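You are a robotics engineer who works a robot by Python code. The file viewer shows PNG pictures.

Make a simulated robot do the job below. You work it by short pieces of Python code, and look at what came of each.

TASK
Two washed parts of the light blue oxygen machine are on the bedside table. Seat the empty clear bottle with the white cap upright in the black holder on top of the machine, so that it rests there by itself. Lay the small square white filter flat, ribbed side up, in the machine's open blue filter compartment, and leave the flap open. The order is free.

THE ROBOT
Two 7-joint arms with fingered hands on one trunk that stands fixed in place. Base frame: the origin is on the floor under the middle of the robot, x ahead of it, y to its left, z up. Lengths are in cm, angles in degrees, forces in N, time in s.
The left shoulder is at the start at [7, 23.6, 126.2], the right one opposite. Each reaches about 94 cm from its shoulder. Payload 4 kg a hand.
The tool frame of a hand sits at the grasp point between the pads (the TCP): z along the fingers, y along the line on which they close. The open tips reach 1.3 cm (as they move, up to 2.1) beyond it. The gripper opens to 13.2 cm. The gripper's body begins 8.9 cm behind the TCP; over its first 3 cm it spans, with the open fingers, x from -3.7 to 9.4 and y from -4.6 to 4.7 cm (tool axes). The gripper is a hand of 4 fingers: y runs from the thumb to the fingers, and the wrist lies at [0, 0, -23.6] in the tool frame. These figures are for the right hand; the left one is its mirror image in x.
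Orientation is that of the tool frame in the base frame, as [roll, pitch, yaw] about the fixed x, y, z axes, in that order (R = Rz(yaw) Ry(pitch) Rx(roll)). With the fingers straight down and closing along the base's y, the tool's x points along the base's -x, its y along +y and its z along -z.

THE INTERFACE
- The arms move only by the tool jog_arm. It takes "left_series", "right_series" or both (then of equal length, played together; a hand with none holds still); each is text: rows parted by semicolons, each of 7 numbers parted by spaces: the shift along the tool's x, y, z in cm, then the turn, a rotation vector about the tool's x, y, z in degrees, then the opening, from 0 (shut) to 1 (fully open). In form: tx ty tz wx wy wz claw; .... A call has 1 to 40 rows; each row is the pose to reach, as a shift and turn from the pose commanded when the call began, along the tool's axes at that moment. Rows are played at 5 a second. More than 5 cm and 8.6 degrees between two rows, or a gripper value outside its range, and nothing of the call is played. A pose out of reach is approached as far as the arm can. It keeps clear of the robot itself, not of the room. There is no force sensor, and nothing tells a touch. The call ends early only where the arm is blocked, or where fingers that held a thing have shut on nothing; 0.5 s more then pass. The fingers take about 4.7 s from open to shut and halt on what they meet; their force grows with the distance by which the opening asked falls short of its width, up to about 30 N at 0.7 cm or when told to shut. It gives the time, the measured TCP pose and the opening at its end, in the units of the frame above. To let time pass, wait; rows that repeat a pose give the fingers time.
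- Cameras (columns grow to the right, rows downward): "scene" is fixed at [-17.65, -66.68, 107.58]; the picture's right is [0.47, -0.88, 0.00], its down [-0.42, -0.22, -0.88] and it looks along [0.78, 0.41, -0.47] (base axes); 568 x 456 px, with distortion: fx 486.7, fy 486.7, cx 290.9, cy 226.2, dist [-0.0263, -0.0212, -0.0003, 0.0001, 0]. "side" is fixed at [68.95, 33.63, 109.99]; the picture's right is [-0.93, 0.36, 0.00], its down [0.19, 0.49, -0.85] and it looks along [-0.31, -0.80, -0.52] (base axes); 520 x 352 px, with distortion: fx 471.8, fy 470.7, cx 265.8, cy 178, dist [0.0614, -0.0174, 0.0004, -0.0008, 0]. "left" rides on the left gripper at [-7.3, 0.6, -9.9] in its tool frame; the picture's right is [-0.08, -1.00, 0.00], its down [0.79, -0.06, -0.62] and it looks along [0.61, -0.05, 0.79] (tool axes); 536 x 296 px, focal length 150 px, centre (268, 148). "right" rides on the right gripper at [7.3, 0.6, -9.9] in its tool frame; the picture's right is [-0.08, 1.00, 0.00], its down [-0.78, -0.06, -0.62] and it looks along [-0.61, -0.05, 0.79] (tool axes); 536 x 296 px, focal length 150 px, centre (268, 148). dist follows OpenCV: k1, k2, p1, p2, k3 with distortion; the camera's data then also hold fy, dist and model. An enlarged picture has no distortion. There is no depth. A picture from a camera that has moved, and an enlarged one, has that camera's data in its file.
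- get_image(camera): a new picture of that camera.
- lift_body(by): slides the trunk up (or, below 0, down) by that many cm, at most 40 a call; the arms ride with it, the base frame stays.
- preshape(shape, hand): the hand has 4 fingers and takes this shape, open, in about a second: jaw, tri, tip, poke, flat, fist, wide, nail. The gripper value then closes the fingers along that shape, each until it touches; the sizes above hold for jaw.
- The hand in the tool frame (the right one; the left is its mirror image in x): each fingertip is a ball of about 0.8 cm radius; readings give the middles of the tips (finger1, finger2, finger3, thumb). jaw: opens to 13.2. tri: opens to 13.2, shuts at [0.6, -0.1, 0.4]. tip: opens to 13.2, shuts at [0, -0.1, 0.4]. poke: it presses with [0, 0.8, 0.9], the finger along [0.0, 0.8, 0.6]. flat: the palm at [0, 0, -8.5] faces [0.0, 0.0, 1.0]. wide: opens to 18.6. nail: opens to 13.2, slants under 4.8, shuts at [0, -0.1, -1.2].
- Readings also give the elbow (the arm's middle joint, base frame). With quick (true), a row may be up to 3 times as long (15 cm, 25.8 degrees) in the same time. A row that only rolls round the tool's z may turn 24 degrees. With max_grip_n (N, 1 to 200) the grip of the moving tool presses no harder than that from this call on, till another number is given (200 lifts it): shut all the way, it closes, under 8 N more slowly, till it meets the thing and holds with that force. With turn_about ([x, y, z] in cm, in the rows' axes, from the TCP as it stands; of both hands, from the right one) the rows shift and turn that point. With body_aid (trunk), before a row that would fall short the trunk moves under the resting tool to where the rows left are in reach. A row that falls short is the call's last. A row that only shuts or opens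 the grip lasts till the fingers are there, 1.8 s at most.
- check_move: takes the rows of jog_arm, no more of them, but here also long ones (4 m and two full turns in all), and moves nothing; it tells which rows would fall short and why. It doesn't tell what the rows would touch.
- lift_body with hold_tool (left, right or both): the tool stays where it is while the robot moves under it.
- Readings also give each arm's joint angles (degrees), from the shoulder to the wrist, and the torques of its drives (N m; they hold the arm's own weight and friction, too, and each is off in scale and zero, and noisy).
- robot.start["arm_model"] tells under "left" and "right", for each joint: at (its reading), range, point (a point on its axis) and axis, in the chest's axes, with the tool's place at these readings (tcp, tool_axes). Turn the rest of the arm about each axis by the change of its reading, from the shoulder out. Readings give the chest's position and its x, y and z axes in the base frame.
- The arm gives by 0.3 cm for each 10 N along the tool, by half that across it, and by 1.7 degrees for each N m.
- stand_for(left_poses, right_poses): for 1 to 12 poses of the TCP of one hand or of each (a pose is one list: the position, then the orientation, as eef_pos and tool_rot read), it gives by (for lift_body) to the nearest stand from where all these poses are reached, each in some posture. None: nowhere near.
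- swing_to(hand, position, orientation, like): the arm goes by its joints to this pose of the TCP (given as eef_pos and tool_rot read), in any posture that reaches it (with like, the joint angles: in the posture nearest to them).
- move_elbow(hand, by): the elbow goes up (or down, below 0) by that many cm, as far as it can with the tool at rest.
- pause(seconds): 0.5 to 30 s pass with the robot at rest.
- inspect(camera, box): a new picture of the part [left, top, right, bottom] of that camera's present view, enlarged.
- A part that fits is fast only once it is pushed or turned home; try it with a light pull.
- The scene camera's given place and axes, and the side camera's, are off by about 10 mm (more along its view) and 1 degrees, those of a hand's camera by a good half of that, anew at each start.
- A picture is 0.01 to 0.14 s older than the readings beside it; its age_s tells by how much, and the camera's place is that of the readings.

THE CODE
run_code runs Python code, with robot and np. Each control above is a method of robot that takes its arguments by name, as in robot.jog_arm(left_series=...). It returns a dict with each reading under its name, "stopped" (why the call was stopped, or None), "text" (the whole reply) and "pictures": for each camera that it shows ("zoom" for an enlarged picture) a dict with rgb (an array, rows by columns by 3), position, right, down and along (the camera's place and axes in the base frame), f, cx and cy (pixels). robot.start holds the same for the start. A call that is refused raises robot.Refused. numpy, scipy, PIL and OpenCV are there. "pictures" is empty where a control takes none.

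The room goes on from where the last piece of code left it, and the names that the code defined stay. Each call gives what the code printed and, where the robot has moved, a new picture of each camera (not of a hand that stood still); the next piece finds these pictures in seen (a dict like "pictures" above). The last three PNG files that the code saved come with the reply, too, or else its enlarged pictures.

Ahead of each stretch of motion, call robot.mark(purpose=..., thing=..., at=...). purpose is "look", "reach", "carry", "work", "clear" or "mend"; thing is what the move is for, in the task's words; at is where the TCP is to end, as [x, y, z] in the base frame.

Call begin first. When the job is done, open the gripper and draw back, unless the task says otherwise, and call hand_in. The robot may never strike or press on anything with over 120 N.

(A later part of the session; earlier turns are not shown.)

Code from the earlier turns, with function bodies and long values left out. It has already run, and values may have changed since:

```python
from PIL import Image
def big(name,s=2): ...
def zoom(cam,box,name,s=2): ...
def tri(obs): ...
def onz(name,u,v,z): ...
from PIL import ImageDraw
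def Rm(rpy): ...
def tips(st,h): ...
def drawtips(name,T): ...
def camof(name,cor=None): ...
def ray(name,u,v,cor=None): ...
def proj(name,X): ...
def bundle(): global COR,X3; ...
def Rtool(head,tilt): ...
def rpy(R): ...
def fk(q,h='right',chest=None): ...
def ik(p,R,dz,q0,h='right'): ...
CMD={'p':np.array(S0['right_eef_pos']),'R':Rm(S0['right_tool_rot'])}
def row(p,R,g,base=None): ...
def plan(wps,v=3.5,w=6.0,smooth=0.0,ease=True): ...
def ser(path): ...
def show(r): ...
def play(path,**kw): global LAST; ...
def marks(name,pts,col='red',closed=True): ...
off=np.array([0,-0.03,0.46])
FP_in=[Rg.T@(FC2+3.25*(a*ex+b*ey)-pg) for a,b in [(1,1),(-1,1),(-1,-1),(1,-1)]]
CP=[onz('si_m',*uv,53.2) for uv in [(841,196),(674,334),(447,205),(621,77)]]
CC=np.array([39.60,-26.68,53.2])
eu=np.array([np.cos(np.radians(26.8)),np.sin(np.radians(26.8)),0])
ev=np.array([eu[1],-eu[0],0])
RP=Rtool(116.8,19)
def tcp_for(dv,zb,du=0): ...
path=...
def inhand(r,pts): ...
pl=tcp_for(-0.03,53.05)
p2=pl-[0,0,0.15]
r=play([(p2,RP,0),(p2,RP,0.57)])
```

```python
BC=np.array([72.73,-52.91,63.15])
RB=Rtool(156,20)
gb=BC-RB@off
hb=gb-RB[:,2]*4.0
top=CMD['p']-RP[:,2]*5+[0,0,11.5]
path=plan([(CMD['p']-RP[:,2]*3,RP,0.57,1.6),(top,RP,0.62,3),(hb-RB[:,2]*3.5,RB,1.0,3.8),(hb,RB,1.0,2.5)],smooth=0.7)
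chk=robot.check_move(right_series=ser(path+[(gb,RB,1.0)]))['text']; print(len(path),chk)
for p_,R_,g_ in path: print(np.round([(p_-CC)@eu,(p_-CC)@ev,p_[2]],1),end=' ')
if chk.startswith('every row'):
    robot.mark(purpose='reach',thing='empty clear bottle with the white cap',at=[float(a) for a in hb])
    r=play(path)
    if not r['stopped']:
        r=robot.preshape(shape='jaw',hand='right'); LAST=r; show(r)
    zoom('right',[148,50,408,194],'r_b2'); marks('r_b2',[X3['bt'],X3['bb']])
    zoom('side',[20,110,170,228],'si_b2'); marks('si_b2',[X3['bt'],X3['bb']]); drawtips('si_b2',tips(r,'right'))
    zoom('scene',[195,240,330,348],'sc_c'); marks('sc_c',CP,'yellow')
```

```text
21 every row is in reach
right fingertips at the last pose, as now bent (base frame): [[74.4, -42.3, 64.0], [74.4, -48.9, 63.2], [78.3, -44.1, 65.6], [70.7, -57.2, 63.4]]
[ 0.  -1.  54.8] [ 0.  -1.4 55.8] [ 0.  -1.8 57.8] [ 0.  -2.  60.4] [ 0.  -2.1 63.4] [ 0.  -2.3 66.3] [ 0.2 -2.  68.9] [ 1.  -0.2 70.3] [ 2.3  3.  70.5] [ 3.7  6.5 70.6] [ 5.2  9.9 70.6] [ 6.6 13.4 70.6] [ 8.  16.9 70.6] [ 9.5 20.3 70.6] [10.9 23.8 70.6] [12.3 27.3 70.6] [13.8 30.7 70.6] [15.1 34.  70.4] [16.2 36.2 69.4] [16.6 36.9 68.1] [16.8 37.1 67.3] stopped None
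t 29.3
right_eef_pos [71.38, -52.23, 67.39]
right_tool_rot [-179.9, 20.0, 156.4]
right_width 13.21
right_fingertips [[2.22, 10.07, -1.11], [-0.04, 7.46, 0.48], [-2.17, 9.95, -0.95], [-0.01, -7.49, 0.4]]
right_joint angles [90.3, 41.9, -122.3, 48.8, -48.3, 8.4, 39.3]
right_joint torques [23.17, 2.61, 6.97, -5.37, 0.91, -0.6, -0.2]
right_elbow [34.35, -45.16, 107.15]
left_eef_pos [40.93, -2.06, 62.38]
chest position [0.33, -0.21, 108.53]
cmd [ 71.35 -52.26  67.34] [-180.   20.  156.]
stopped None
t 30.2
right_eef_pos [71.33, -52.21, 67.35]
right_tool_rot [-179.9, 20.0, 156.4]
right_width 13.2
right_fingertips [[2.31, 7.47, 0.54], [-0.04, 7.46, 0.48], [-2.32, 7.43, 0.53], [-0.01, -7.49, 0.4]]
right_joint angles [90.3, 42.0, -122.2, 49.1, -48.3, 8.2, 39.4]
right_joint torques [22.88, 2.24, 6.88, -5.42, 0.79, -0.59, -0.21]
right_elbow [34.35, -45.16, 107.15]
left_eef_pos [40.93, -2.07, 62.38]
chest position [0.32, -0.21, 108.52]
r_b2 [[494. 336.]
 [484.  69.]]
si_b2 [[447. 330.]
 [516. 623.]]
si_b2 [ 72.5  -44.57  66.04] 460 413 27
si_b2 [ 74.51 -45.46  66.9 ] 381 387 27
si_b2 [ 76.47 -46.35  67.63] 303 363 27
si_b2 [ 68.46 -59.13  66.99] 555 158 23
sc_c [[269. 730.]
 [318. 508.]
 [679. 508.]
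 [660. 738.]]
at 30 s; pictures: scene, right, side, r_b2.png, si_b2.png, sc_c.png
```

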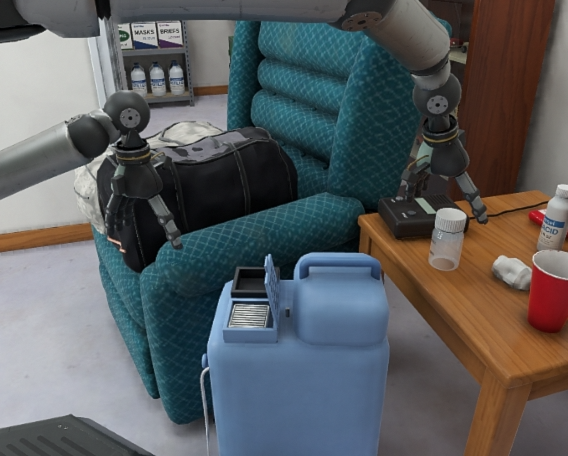

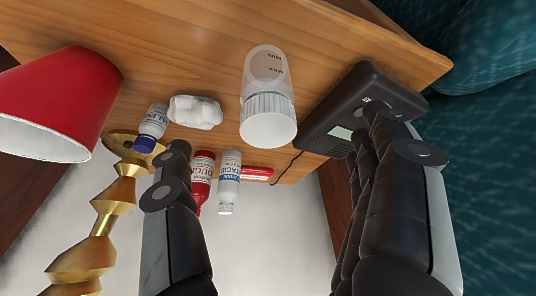

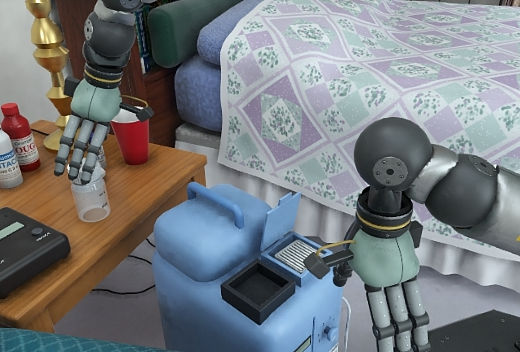

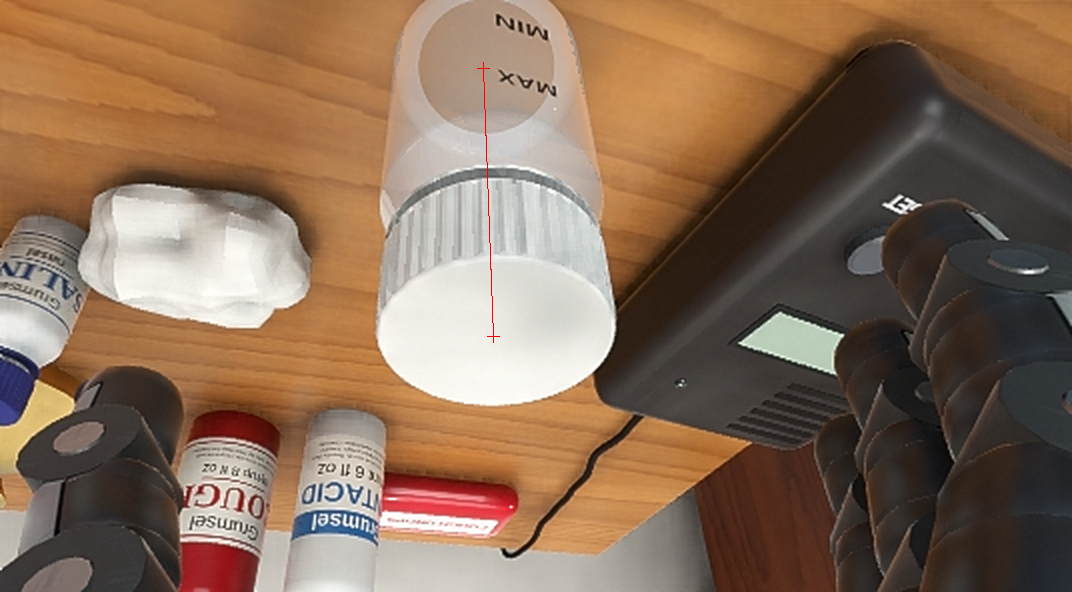

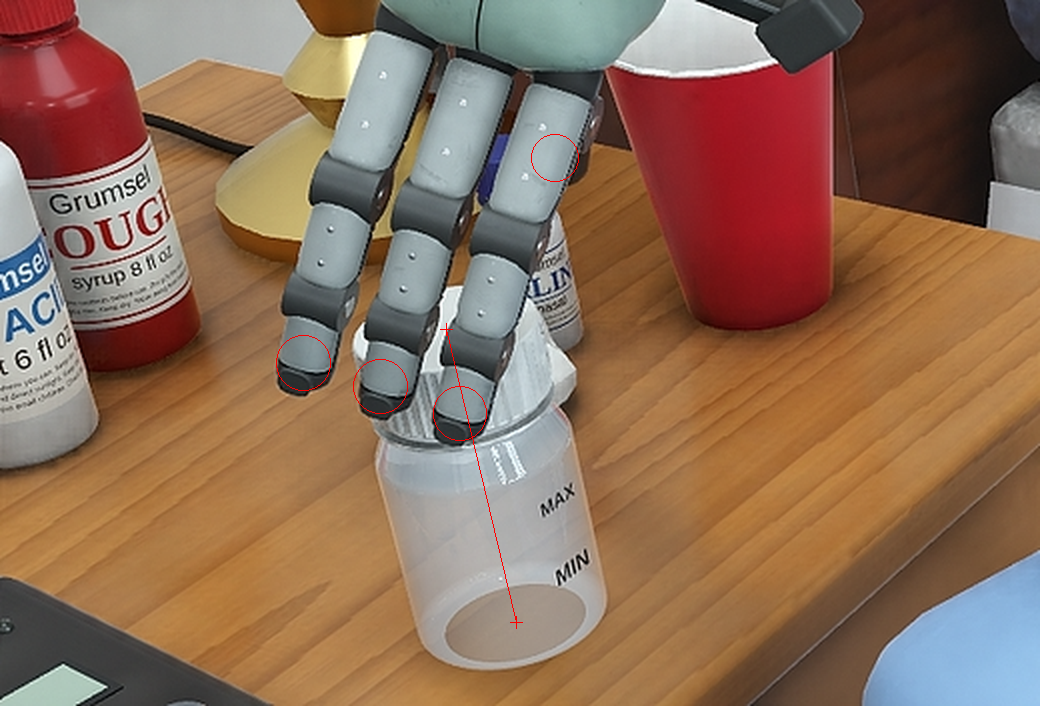

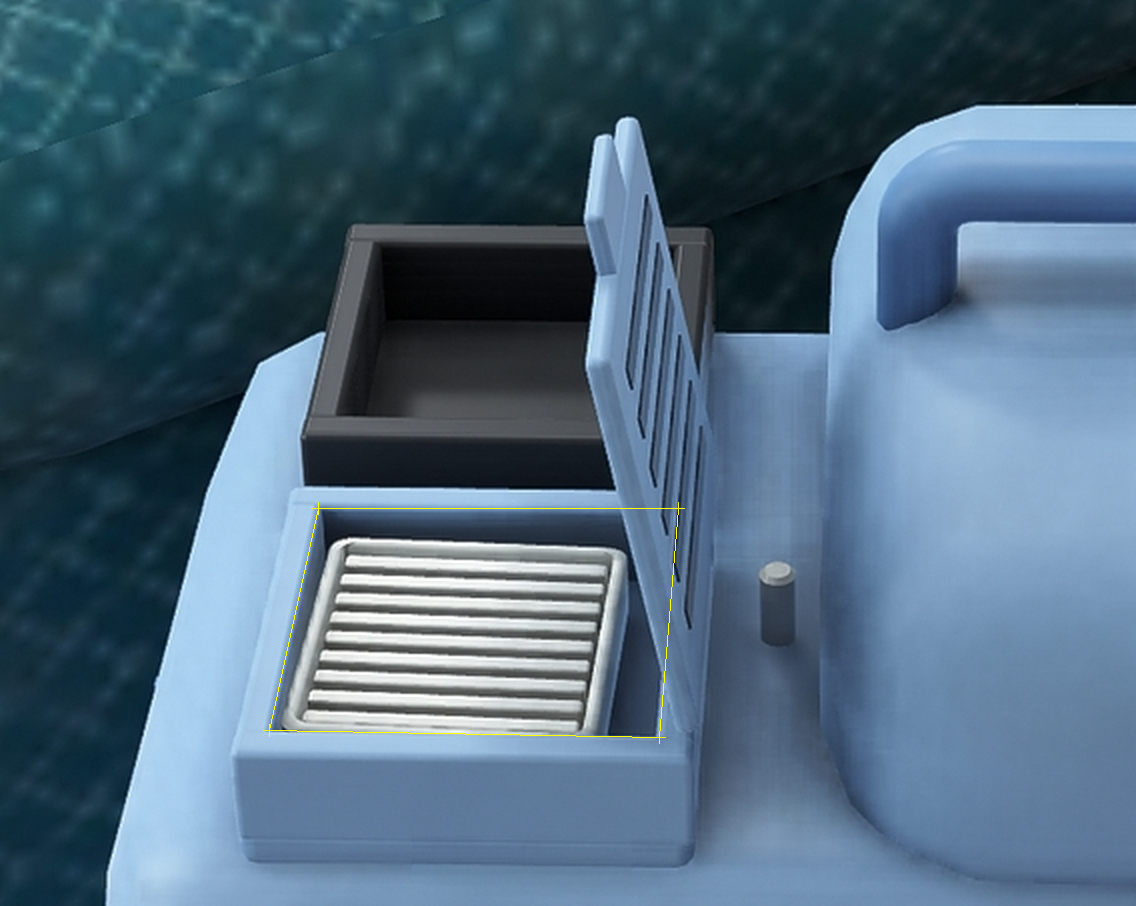

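```python
BC=np.array([72.69,-52.88,63.15]); gb=BC-RB@off
robot.mark(purpose='reach',thing='empty clear bottle with the white cap',at=[float(a) for a in gb])
r=play(plan([(gb,RB,0.70)],v=1.0),max_grip_n=12)
print(tips(r,'right'))
zoom('scene',[385,175,505,275],'sc_b2'); marks('sc_b2',[X3['bt'],X3['bb']])
```

```text
stopped None
t 31.9
right_eef_pos [72.52, -52.71, 63.66]
right_tool_rot [-179.9, 20.0, 156.4]
right_width 9.76
right_fingertips [[2.39, 5.47, 0.45], [-0.03, 5.41, 0.67], [-2.26, 5.63, 0.55], [0.0, -5.96, 0.4]]
right_joint angles [83.5, 35.8, -122.7, 36.0, -44.5, 13.6, 37.6]
right_joint torques [24.09, 4.14, 5.31, -5.8, 0.84, -0.64, -0.19]
right_elbow [36.45, -41.58, 103.35]
left_eef_pos [40.93, -2.07, 62.38]
chest position [0.33, -0.2, 108.52]
cmd [ 72.56 -52.79  63.58] [180.  20. 156.]
[[ 72.8  -46.86  62.41]
 [ 74.92 -47.86  63.03]
 [ 76.9  -48.48  63.91]
 [ 70.26 -58.23  63.29]]
sc_b2 [[623. 356.]
 [549. 803.]]
at 32 s; pictures: scene, right, side, sc_b2.png
```

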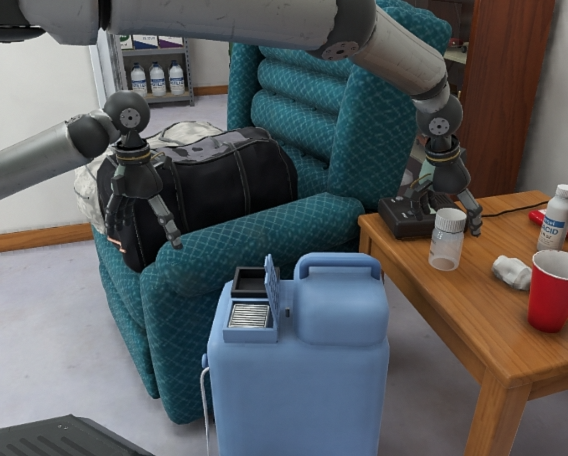

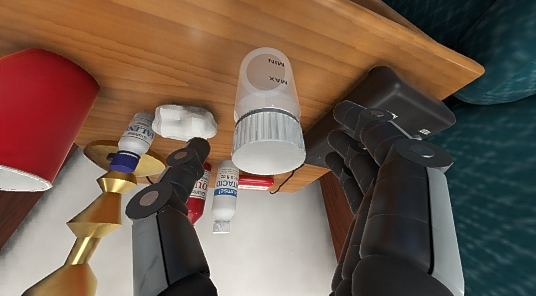

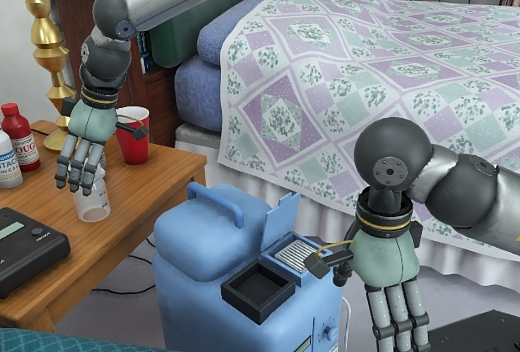

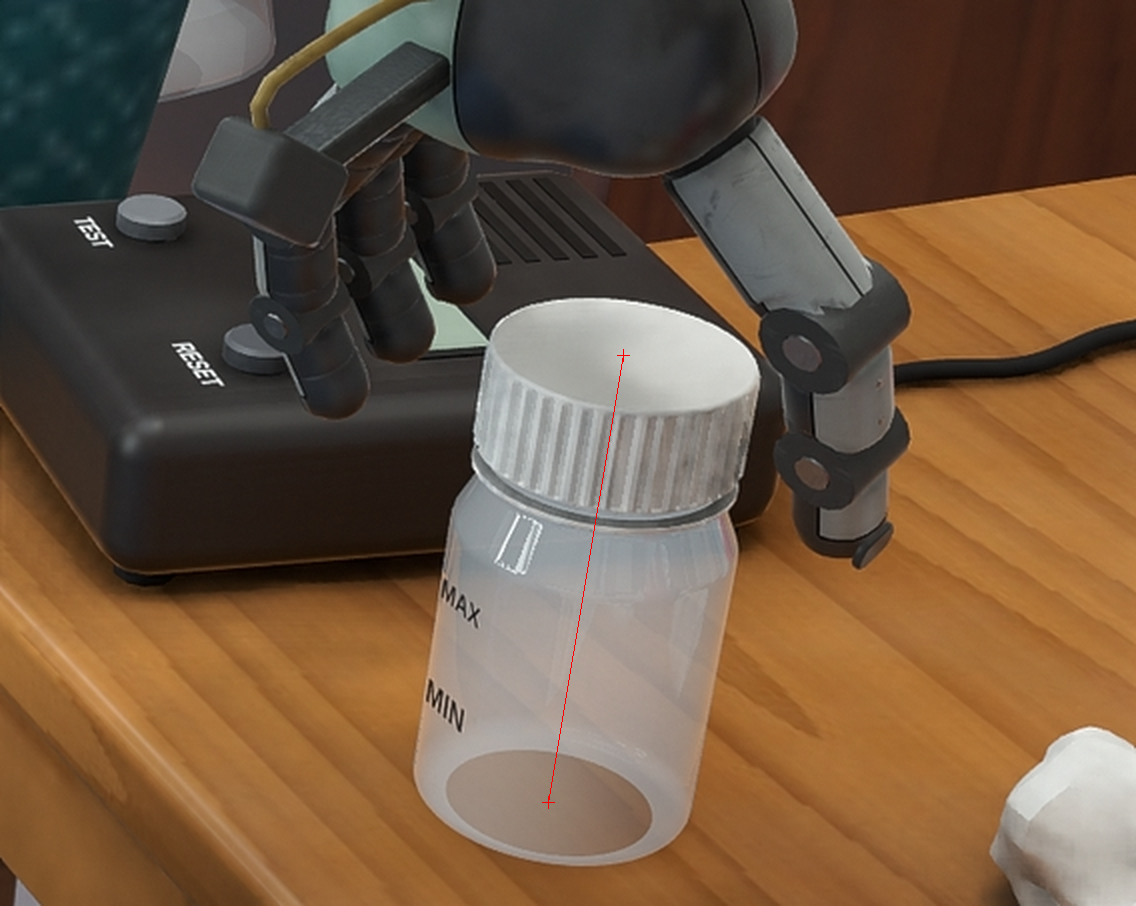

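```python
r=play([(gb,RB,0.0)]*2,max_grip_n=12)
print(tips(r,'right'))
zoom('scene',[385,175,505,275],'sc_b2'); marks('sc_b2',[X3['bt'],X3['bb']])
zoom('side',[40,142,160,228],'si_b2'); marks('si_b2',[X3['bt'],X3['bb']])
zoom('right',[138,40,408,190],'r_b2'); marks('r_b2',[X3['bt'],X3['bb']])
```

```text
stopped None
t 35.4
right_eef_pos [72.52, -52.72, 63.65]
right_tool_rot [-179.9, 20.0, 156.4]
right_width 4.56
right_fingertips [[2.24, 1.97, 0.51], [0.02, 2.95, 0.45], [-2.39, 2.31, 0.47], [0.04, -3.87, 0.37]]
right_joint angles [83.5, 35.8, -122.7, 36.1, -44.5, 13.6, 37.7]
right_joint torques [24.11, 3.66, 5.35, -6.15, 0.87, -0.63, -0.21]
right_elbow [36.34, -41.63, 103.32]
left_eef_pos [40.93, -2.08, 62.38]
chest position [0.33, -0.21, 108.52]
cmd [ 72.56 -52.79  63.58] [-180.   20.  156.]
[[ 71.54 -50.14  62.4 ]
 [ 73.83 -50.07  63.22]
 [ 75.65 -51.57  64.02]
 [ 71.05 -56.3   63.29]]
sc_b2 [[623. 356.]
 [549. 803.]]
si_b2 [[381. 190.]
 [477. 592.]]
r_b2 [[516. 469.]
 [504. 130.]]
at 35 s; pictures: scene, right, side, sc_b2.png, si_b2.png, r_b2.png
```

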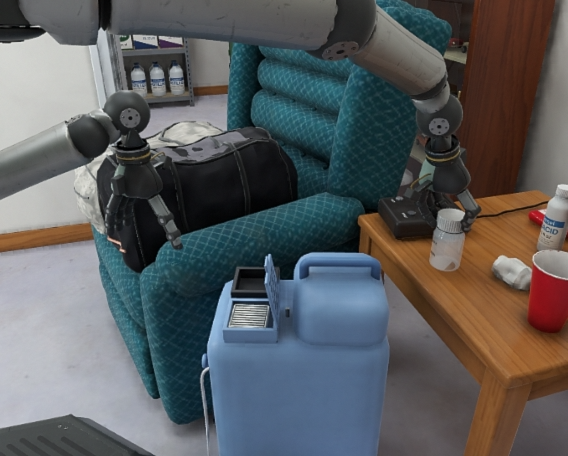

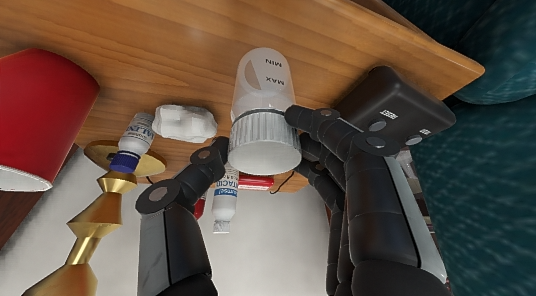

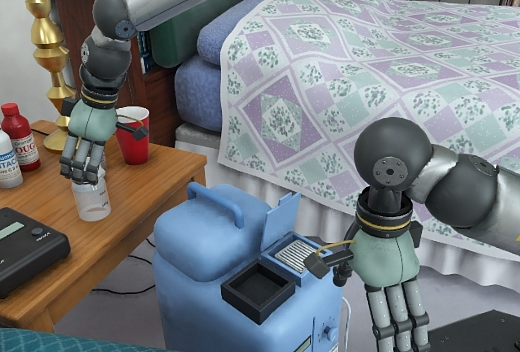

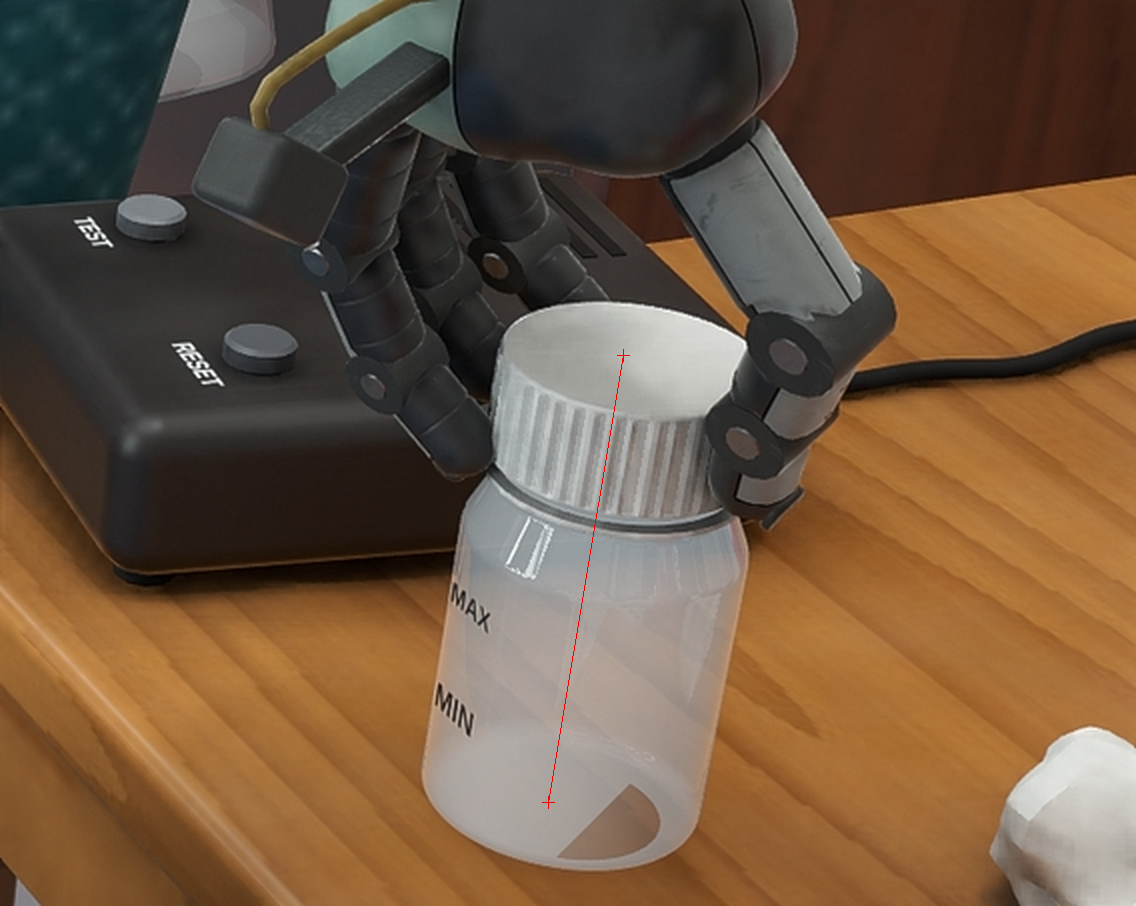

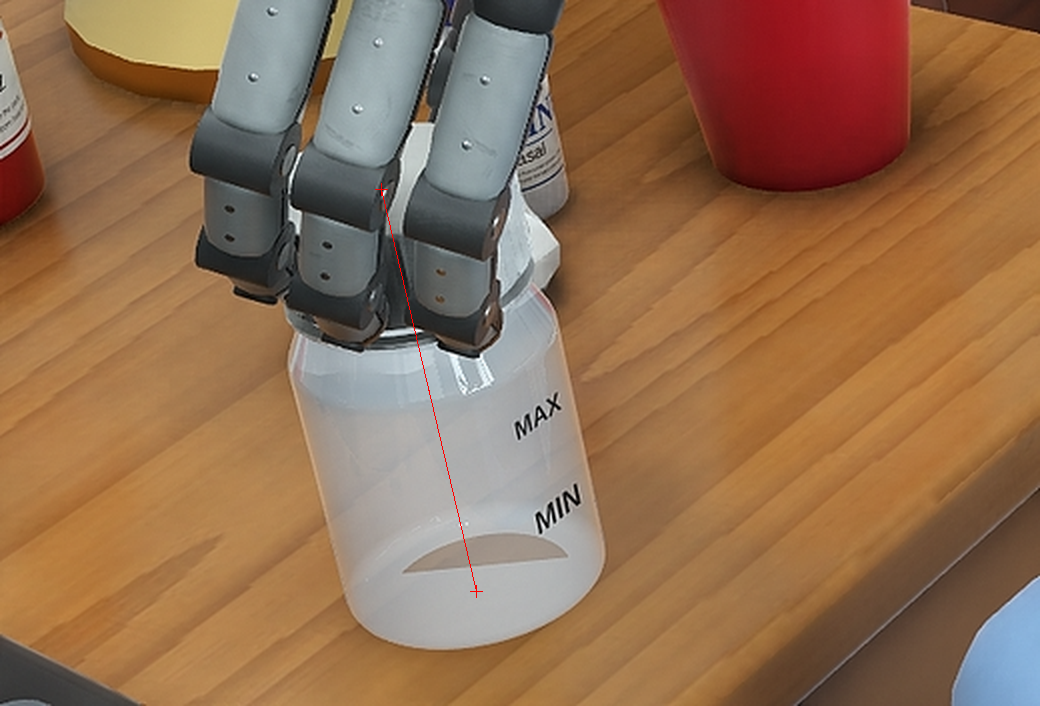

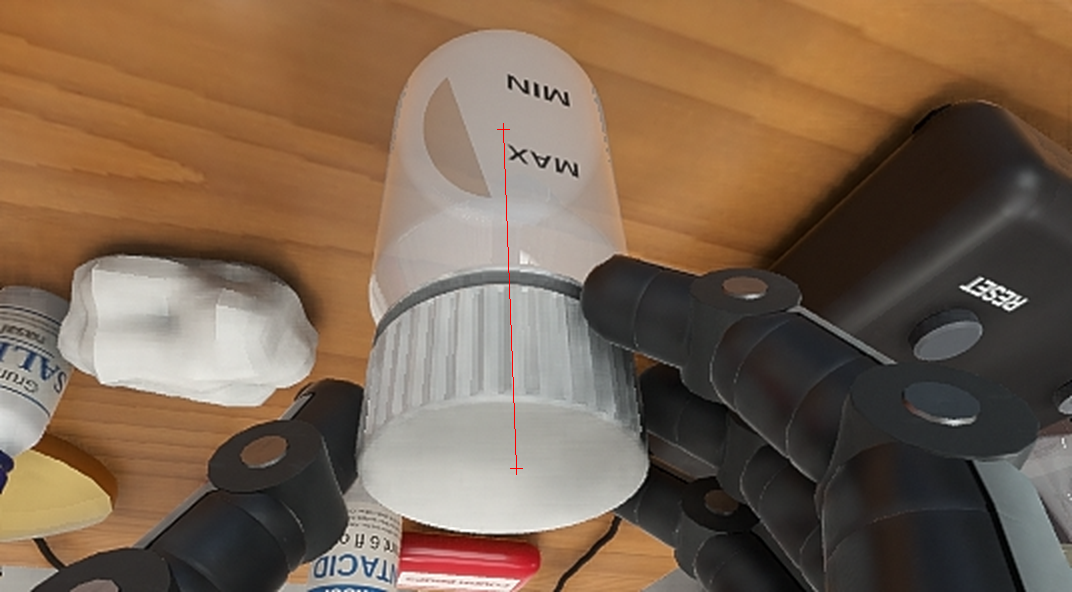

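```python
Rg=Rm(r['right_tool_rot']); pg=np.array(r['right_eef_pos'])
b_in=Rg.T@(np.array([72.61,-53.12,52.95])-pg); t_in=Rg.T@(np.array([72.57,-53.16,64.5])-pg)
HP=[X3[k] for k in ['h1','h2','h3','h4']]; HC=np.mean(HP,0); print(HC)
RH=Rtool(184,20)
def tcp_b(zb,d=np.zeros(3)): return np.array([HC[0],HC[1],zb])+d-RH@b_in
hov=tcp_b(55.3)
path=plan([(CMD['p']+[0,0,3],RB,0,1.6),(CMD['p']+[-1.2,1.2,10.5],RB,0,2.8),(tcp_b(63.5,0.5*eu),RH,0,3.3),(hov,RH,0,2)],smooth=0.8)
chk=robot.check_move(right_series=ser(path+[(tcp_b(51),RH,0)]))['text']; print(len(path),chk)
for p_,R_,g_ in path:
    c=p_+R_@b_in; print(np.round([(c-CC)@eu,(c-CC)@ev,c[2]],1),end=' ')
def ring(c,rad,n=24): return [np.array(c)+rad*np.array([np.cos(a),np.sin(a),0]) for a in np.linspace(0,2*np.pi,n,endpoint=False)]
def poly(name,pts,col='red'):
    im=Image.open(name+'.png');d=ImageDraw.Draw(im);uv=[tuple(proj(name,X)) for X in pts];d.line(uv+[uv[0]],fill=col);im.save(name+'.png')
def look_b(r):
    b,t=inhand(r,[b_in,t_in]); print(b,t)
    for cam,box,n in [('right',[138,30,408,190],'r_h2'),('scene',[185,205,320,315],'sc_h2'),('side',[175,205,350,328],'si_h2')]:
        zoom(cam,box,n); poly(n,HP,'yellow'); poly(n,ring(b+[0,0,0.4],3.1)); poly(n,ring(t,2.85))
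if chk.startswith('every row'):
    robot.mark(purpose='carry',thing='empty clear bottle with the white cap',at=[float(a) for a in hov])
    r=play(path); look_b(r)
```

```text
[ 48.91 -21.69  53.52]
23 every row is in reach
right fingertips at the last pose, as now bent (base frame): [[46.4, -19.5, 60.5], [48.4, -18.4, 61.3], [50.6, -18.9, 62.1], [48.9, -25.2, 61.4]]
[17.6 38.5 53.4] [17.5 38.5 54.5] [17.5 38.3 56.3] [17.4 37.9 58.7] [17.2 37.2 61.1] [16.9 35.7 62.7] [16.4 33.2 63.3] [15.9 30.1 63.4] [15.4 27.  63.4] [14.9 23.9 63.4] [14.4 20.7 63.4] [13.9 17.6 63.4] [13.4 14.5 63.5] [12.9 11.4 63.5] [12.4  8.2 63.5] [11.9  5.1 63.5] [11.5  2.3 63.3] [11.1  0.4 62.6] [10.9 -0.2 61. ] [10.8 -0.3 59.1] [10.7 -0.3 57.2] [10.6 -0.3 55.9] [10.6 -0.3 55.3] stopped None
t 40.5
right_eef_pos [48.46, -21.23, 66.15]
right_tool_rot [179.8, 20.1, -176.1]
right_width 4.53
right_fingertips [[2.25, 2.07, 0.66], [0.02, 2.95, 0.45], [-2.39, 2.31, 0.47], [0.04, -3.87, 0.37]]
right_joint angles [95.6, 46.9, -122.5, 122.3, -54.6, -29.9, 64.3]
right_joint torques [16.66, 1.96, 8.53, -0.64, 0.76, -0.85, -0.28]
right_elbow [32.38, -46.96, 108.68]
left_eef_pos [40.9, -2.09, 62.37]
chest position [0.37, -0.09, 108.22]
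cmd [ 48.64 -21.39  66.  ] [-180.   20. -176.]
[ 48.74 -21.49  55.45] [ 48.71 -21.6   67.  ]
at 40 s; pictures: scene, right, side, r_h2.png, sc_h2.png, si_h2.png
```

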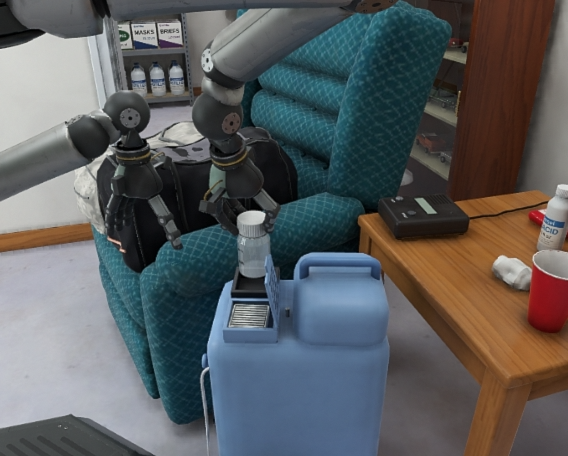

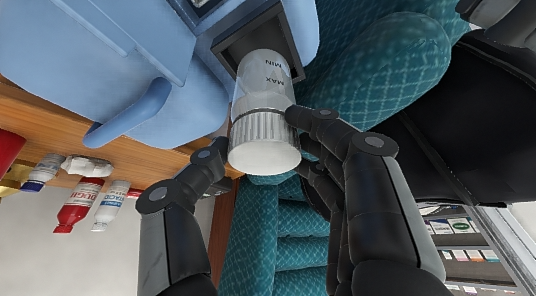

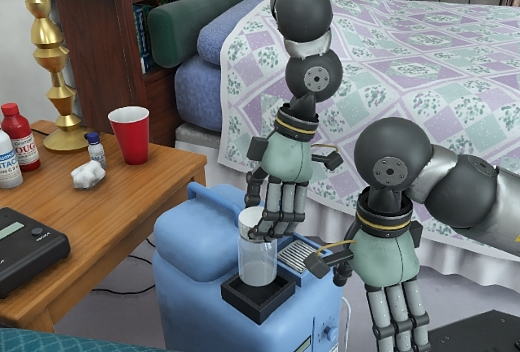

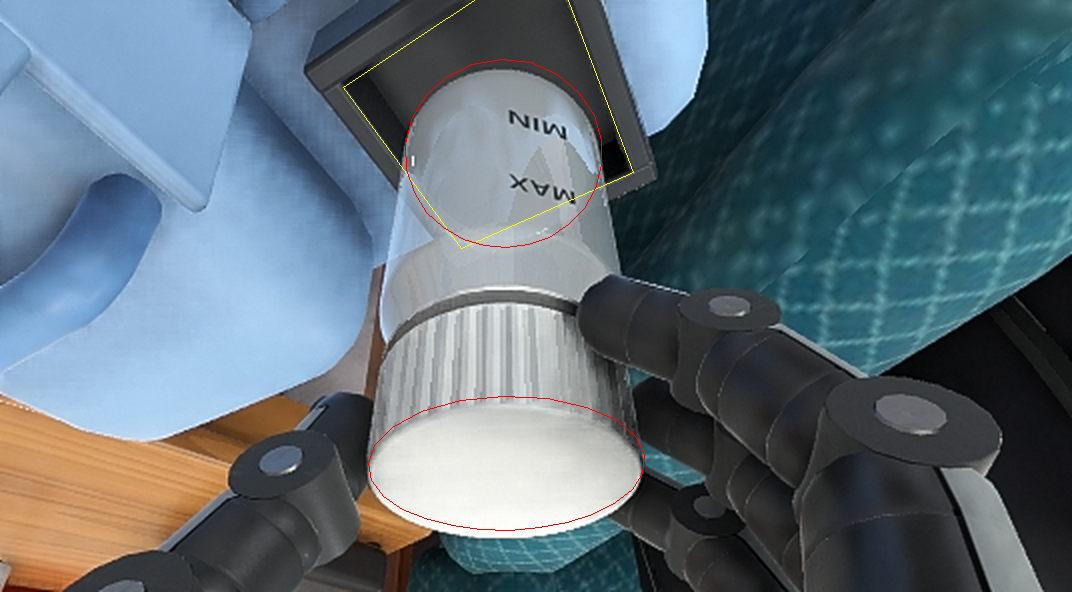

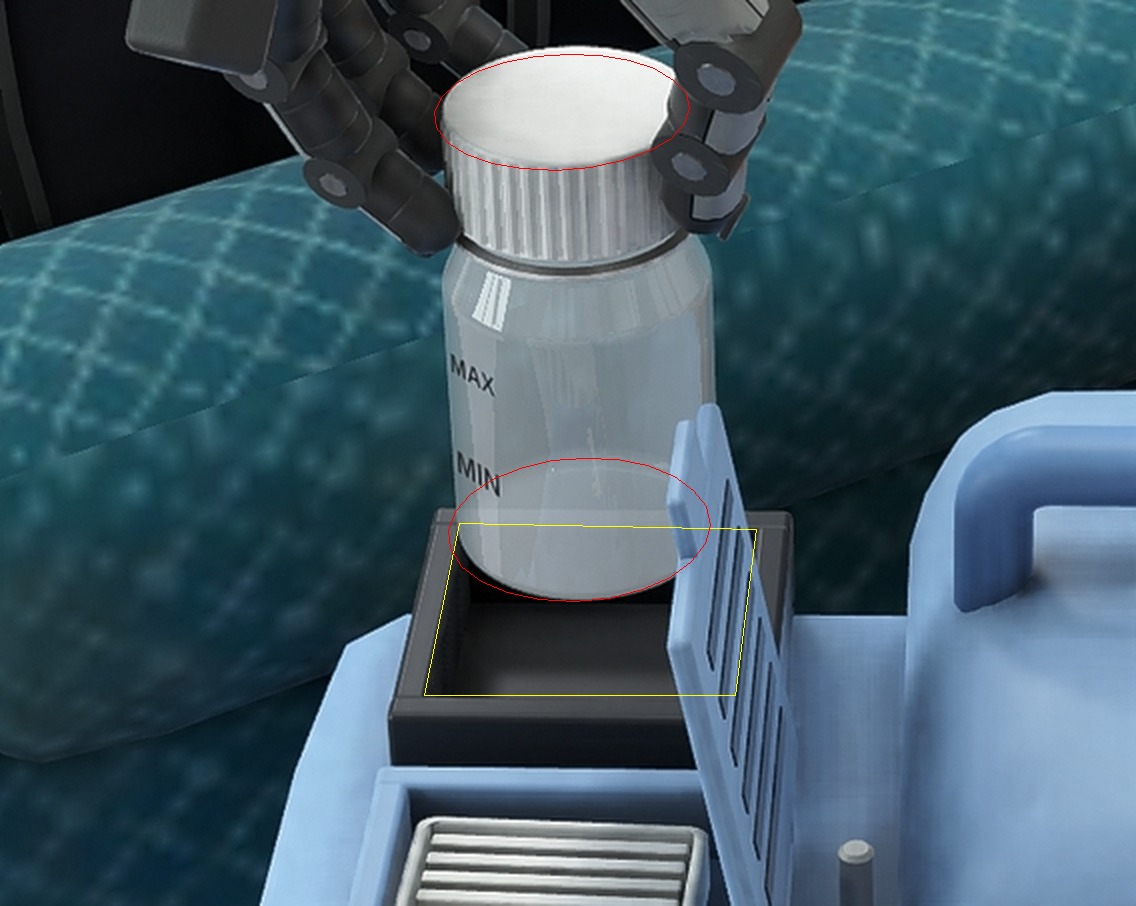

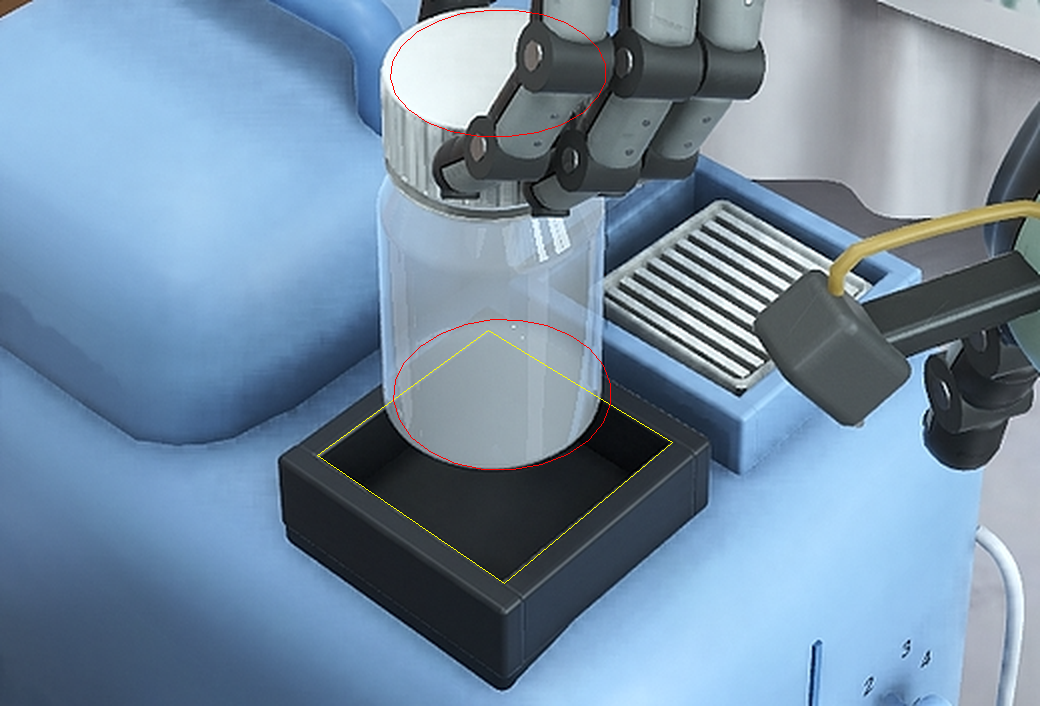

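```python
pl=CMD['p']+[-0.06,-0.14,-4.25]
robot.mark(purpose='carry',thing='empty clear bottle with the white cap',at=[float(a) for a in pl])
r=play(plan([(pl,RH,0)],v=1.0)); look_b(r); print(tips(r,'right'))
```

```text
stopped None
t 42.2
right_eef_pos [48.42, -21.53, 61.87]
right_tool_rot [179.8, 20.0, -175.9]
right_width 4.53
right_fingertips [[2.25, 2.07, 0.66], [0.02, 2.95, 0.45], [-2.39, 2.31, 0.47], [0.04, -3.87, 0.37]]
right_joint angles [89.7, 46.0, -123.7, 118.0, -48.8, -33.1, 59.3]
right_joint torques [17.06, 1.96, 8.55, -0.32, 0.74, -0.83, -0.25]
right_elbow [33.18, -46.79, 106.12]
left_eef_pos [40.9, -2.1, 62.38]
chest position [0.37, -0.1, 108.22]
cmd [ 48.58 -21.53  61.75] [-180.   20. -176.]
[ 48.68 -21.79  51.17] [ 48.67 -21.9   62.72]
[[ 46.39 -19.6   60.49]
 [ 48.34 -18.58  61.45]
 [ 50.65 -19.05  62.25]
 [ 48.79 -25.38  61.5 ]]
at 42 s; pictures: scene, right, side, r_h2.png, sc_h2.png, si_h2.png
```

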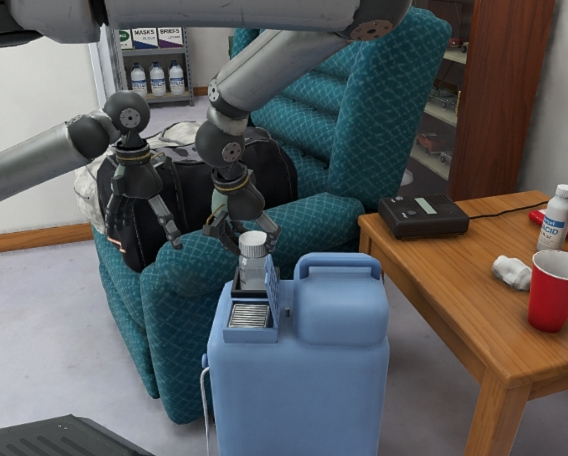

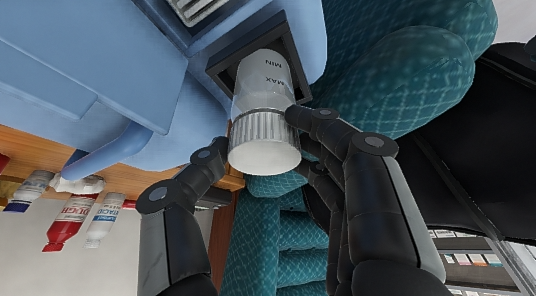

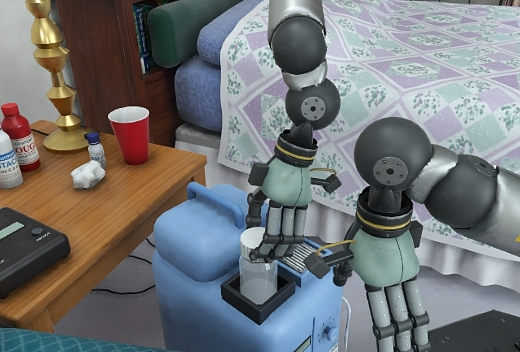

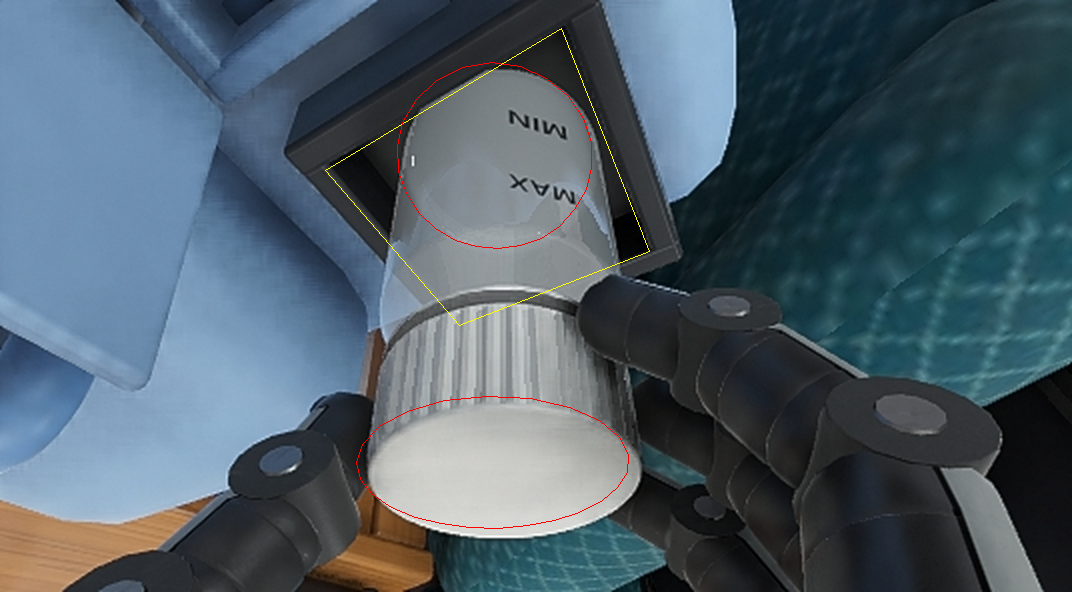

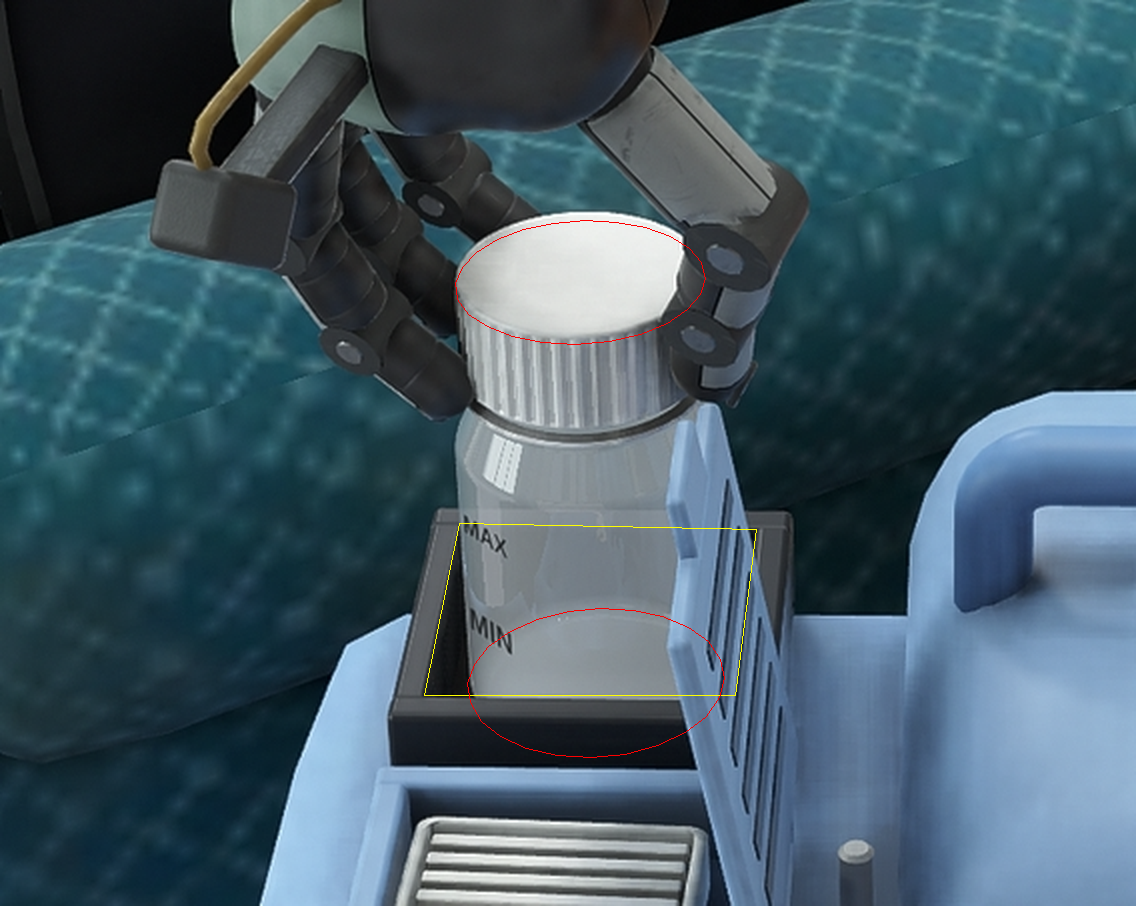

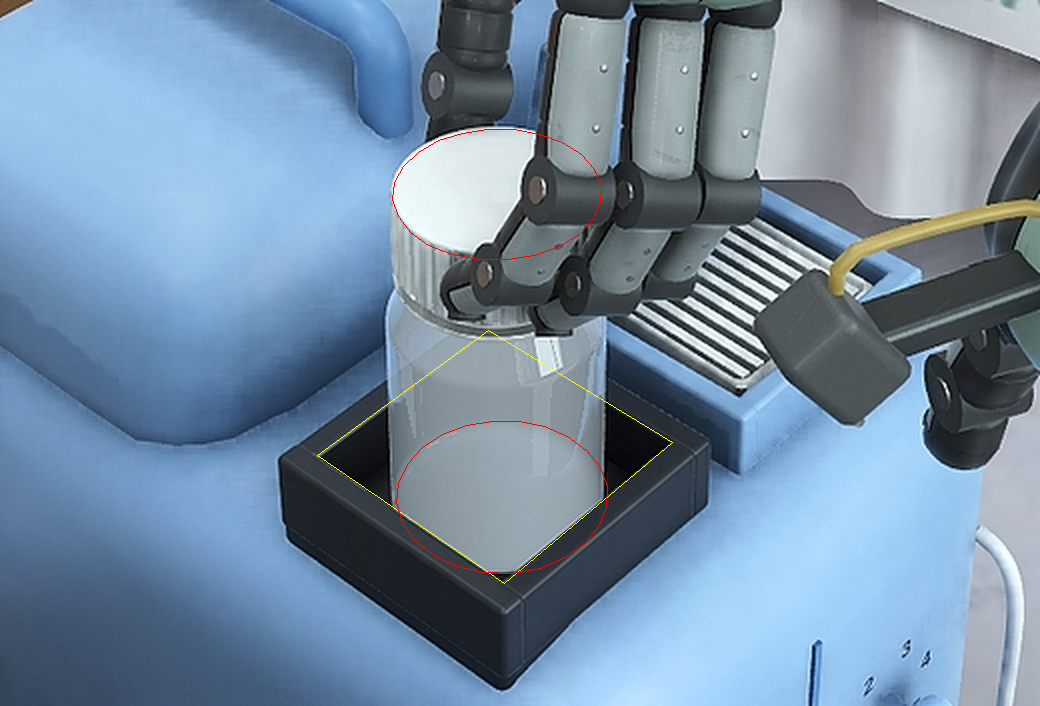

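```python
p2=CMD['p']-[0,0,0.12]; end=p2+[-3,-1.5,15]
robot.mark(purpose='clear',thing='empty clear bottle with the white cap',at=[float(a) for a in end])
r=play([(p2,RH,0),(p2,RH,0.6)])
if r['right_width']>7 and not r['stopped']:
    r=play(plan([(p2+[0,0,6],RH,0.6,2),(end,RH,1.0,2)],smooth=0.6))
zoom('scene',[185,215,335,355],'sc_e'); poly('sc_e',HP,'yellow')
zoom('side',[175,185,365,328],'si_e'); poly('si_e',CP,'yellow')
zoom('left',[380,0,536,160],'l_e')
```

```text
stopped None
t 44.3
right_eef_pos [48.43, -21.53, 61.79]
right_tool_rot [179.7, 20.1, -176.0]
right_width 8.11
right_fingertips [[2.37, 4.74, 0.59], [-0.07, 4.73, 0.57], [-2.22, 4.66, 0.66], [0.01, -5.04, 0.38]]
right_joint angles [89.5, 46.0, -123.7, 117.8, -48.6, -33.1, 59.1]
right_joint torques [16.96, 2.37, 8.22, -0.15, 0.64, -0.63, -0.21]
right_elbow [32.84, -46.78, 106.17]
left_eef_pos [40.9, -2.1, 62.38]
chest position [0.36, -0.09, 108.22]
cmd [ 48.58 -21.53  61.63] [-180.   20. -176.]
stopped None
t 46.8
right_eef_pos [45.42, -23.05, 76.83]
right_tool_rot [179.7, 20.1, -176.0]
right_width 11.41
right_fingertips [[2.31, 6.79, 0.49], [0.1, 6.95, 0.51], [-2.36, 6.85, 0.49], [-0.05, -6.88, 0.38]]
right_joint angles [110.1, 54.4, -117.5, 136.1, -68.5, -19.2, 73.9]
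right_joint torques [14.14, -1.17, 8.05, -2.68, 0.48, -0.71, -0.2]
right_elbow [28.78, -50.24, 114.56]
left_eef_pos [40.91, -2.1, 62.38]
chest position [0.34, -0.1, 108.26]
cmd [ 45.58 -23.03  76.63] [-180.   20. -176.]
at 47 s; pictures: scene, right, side, sc_e.png, si_e.png, l_e.png
```

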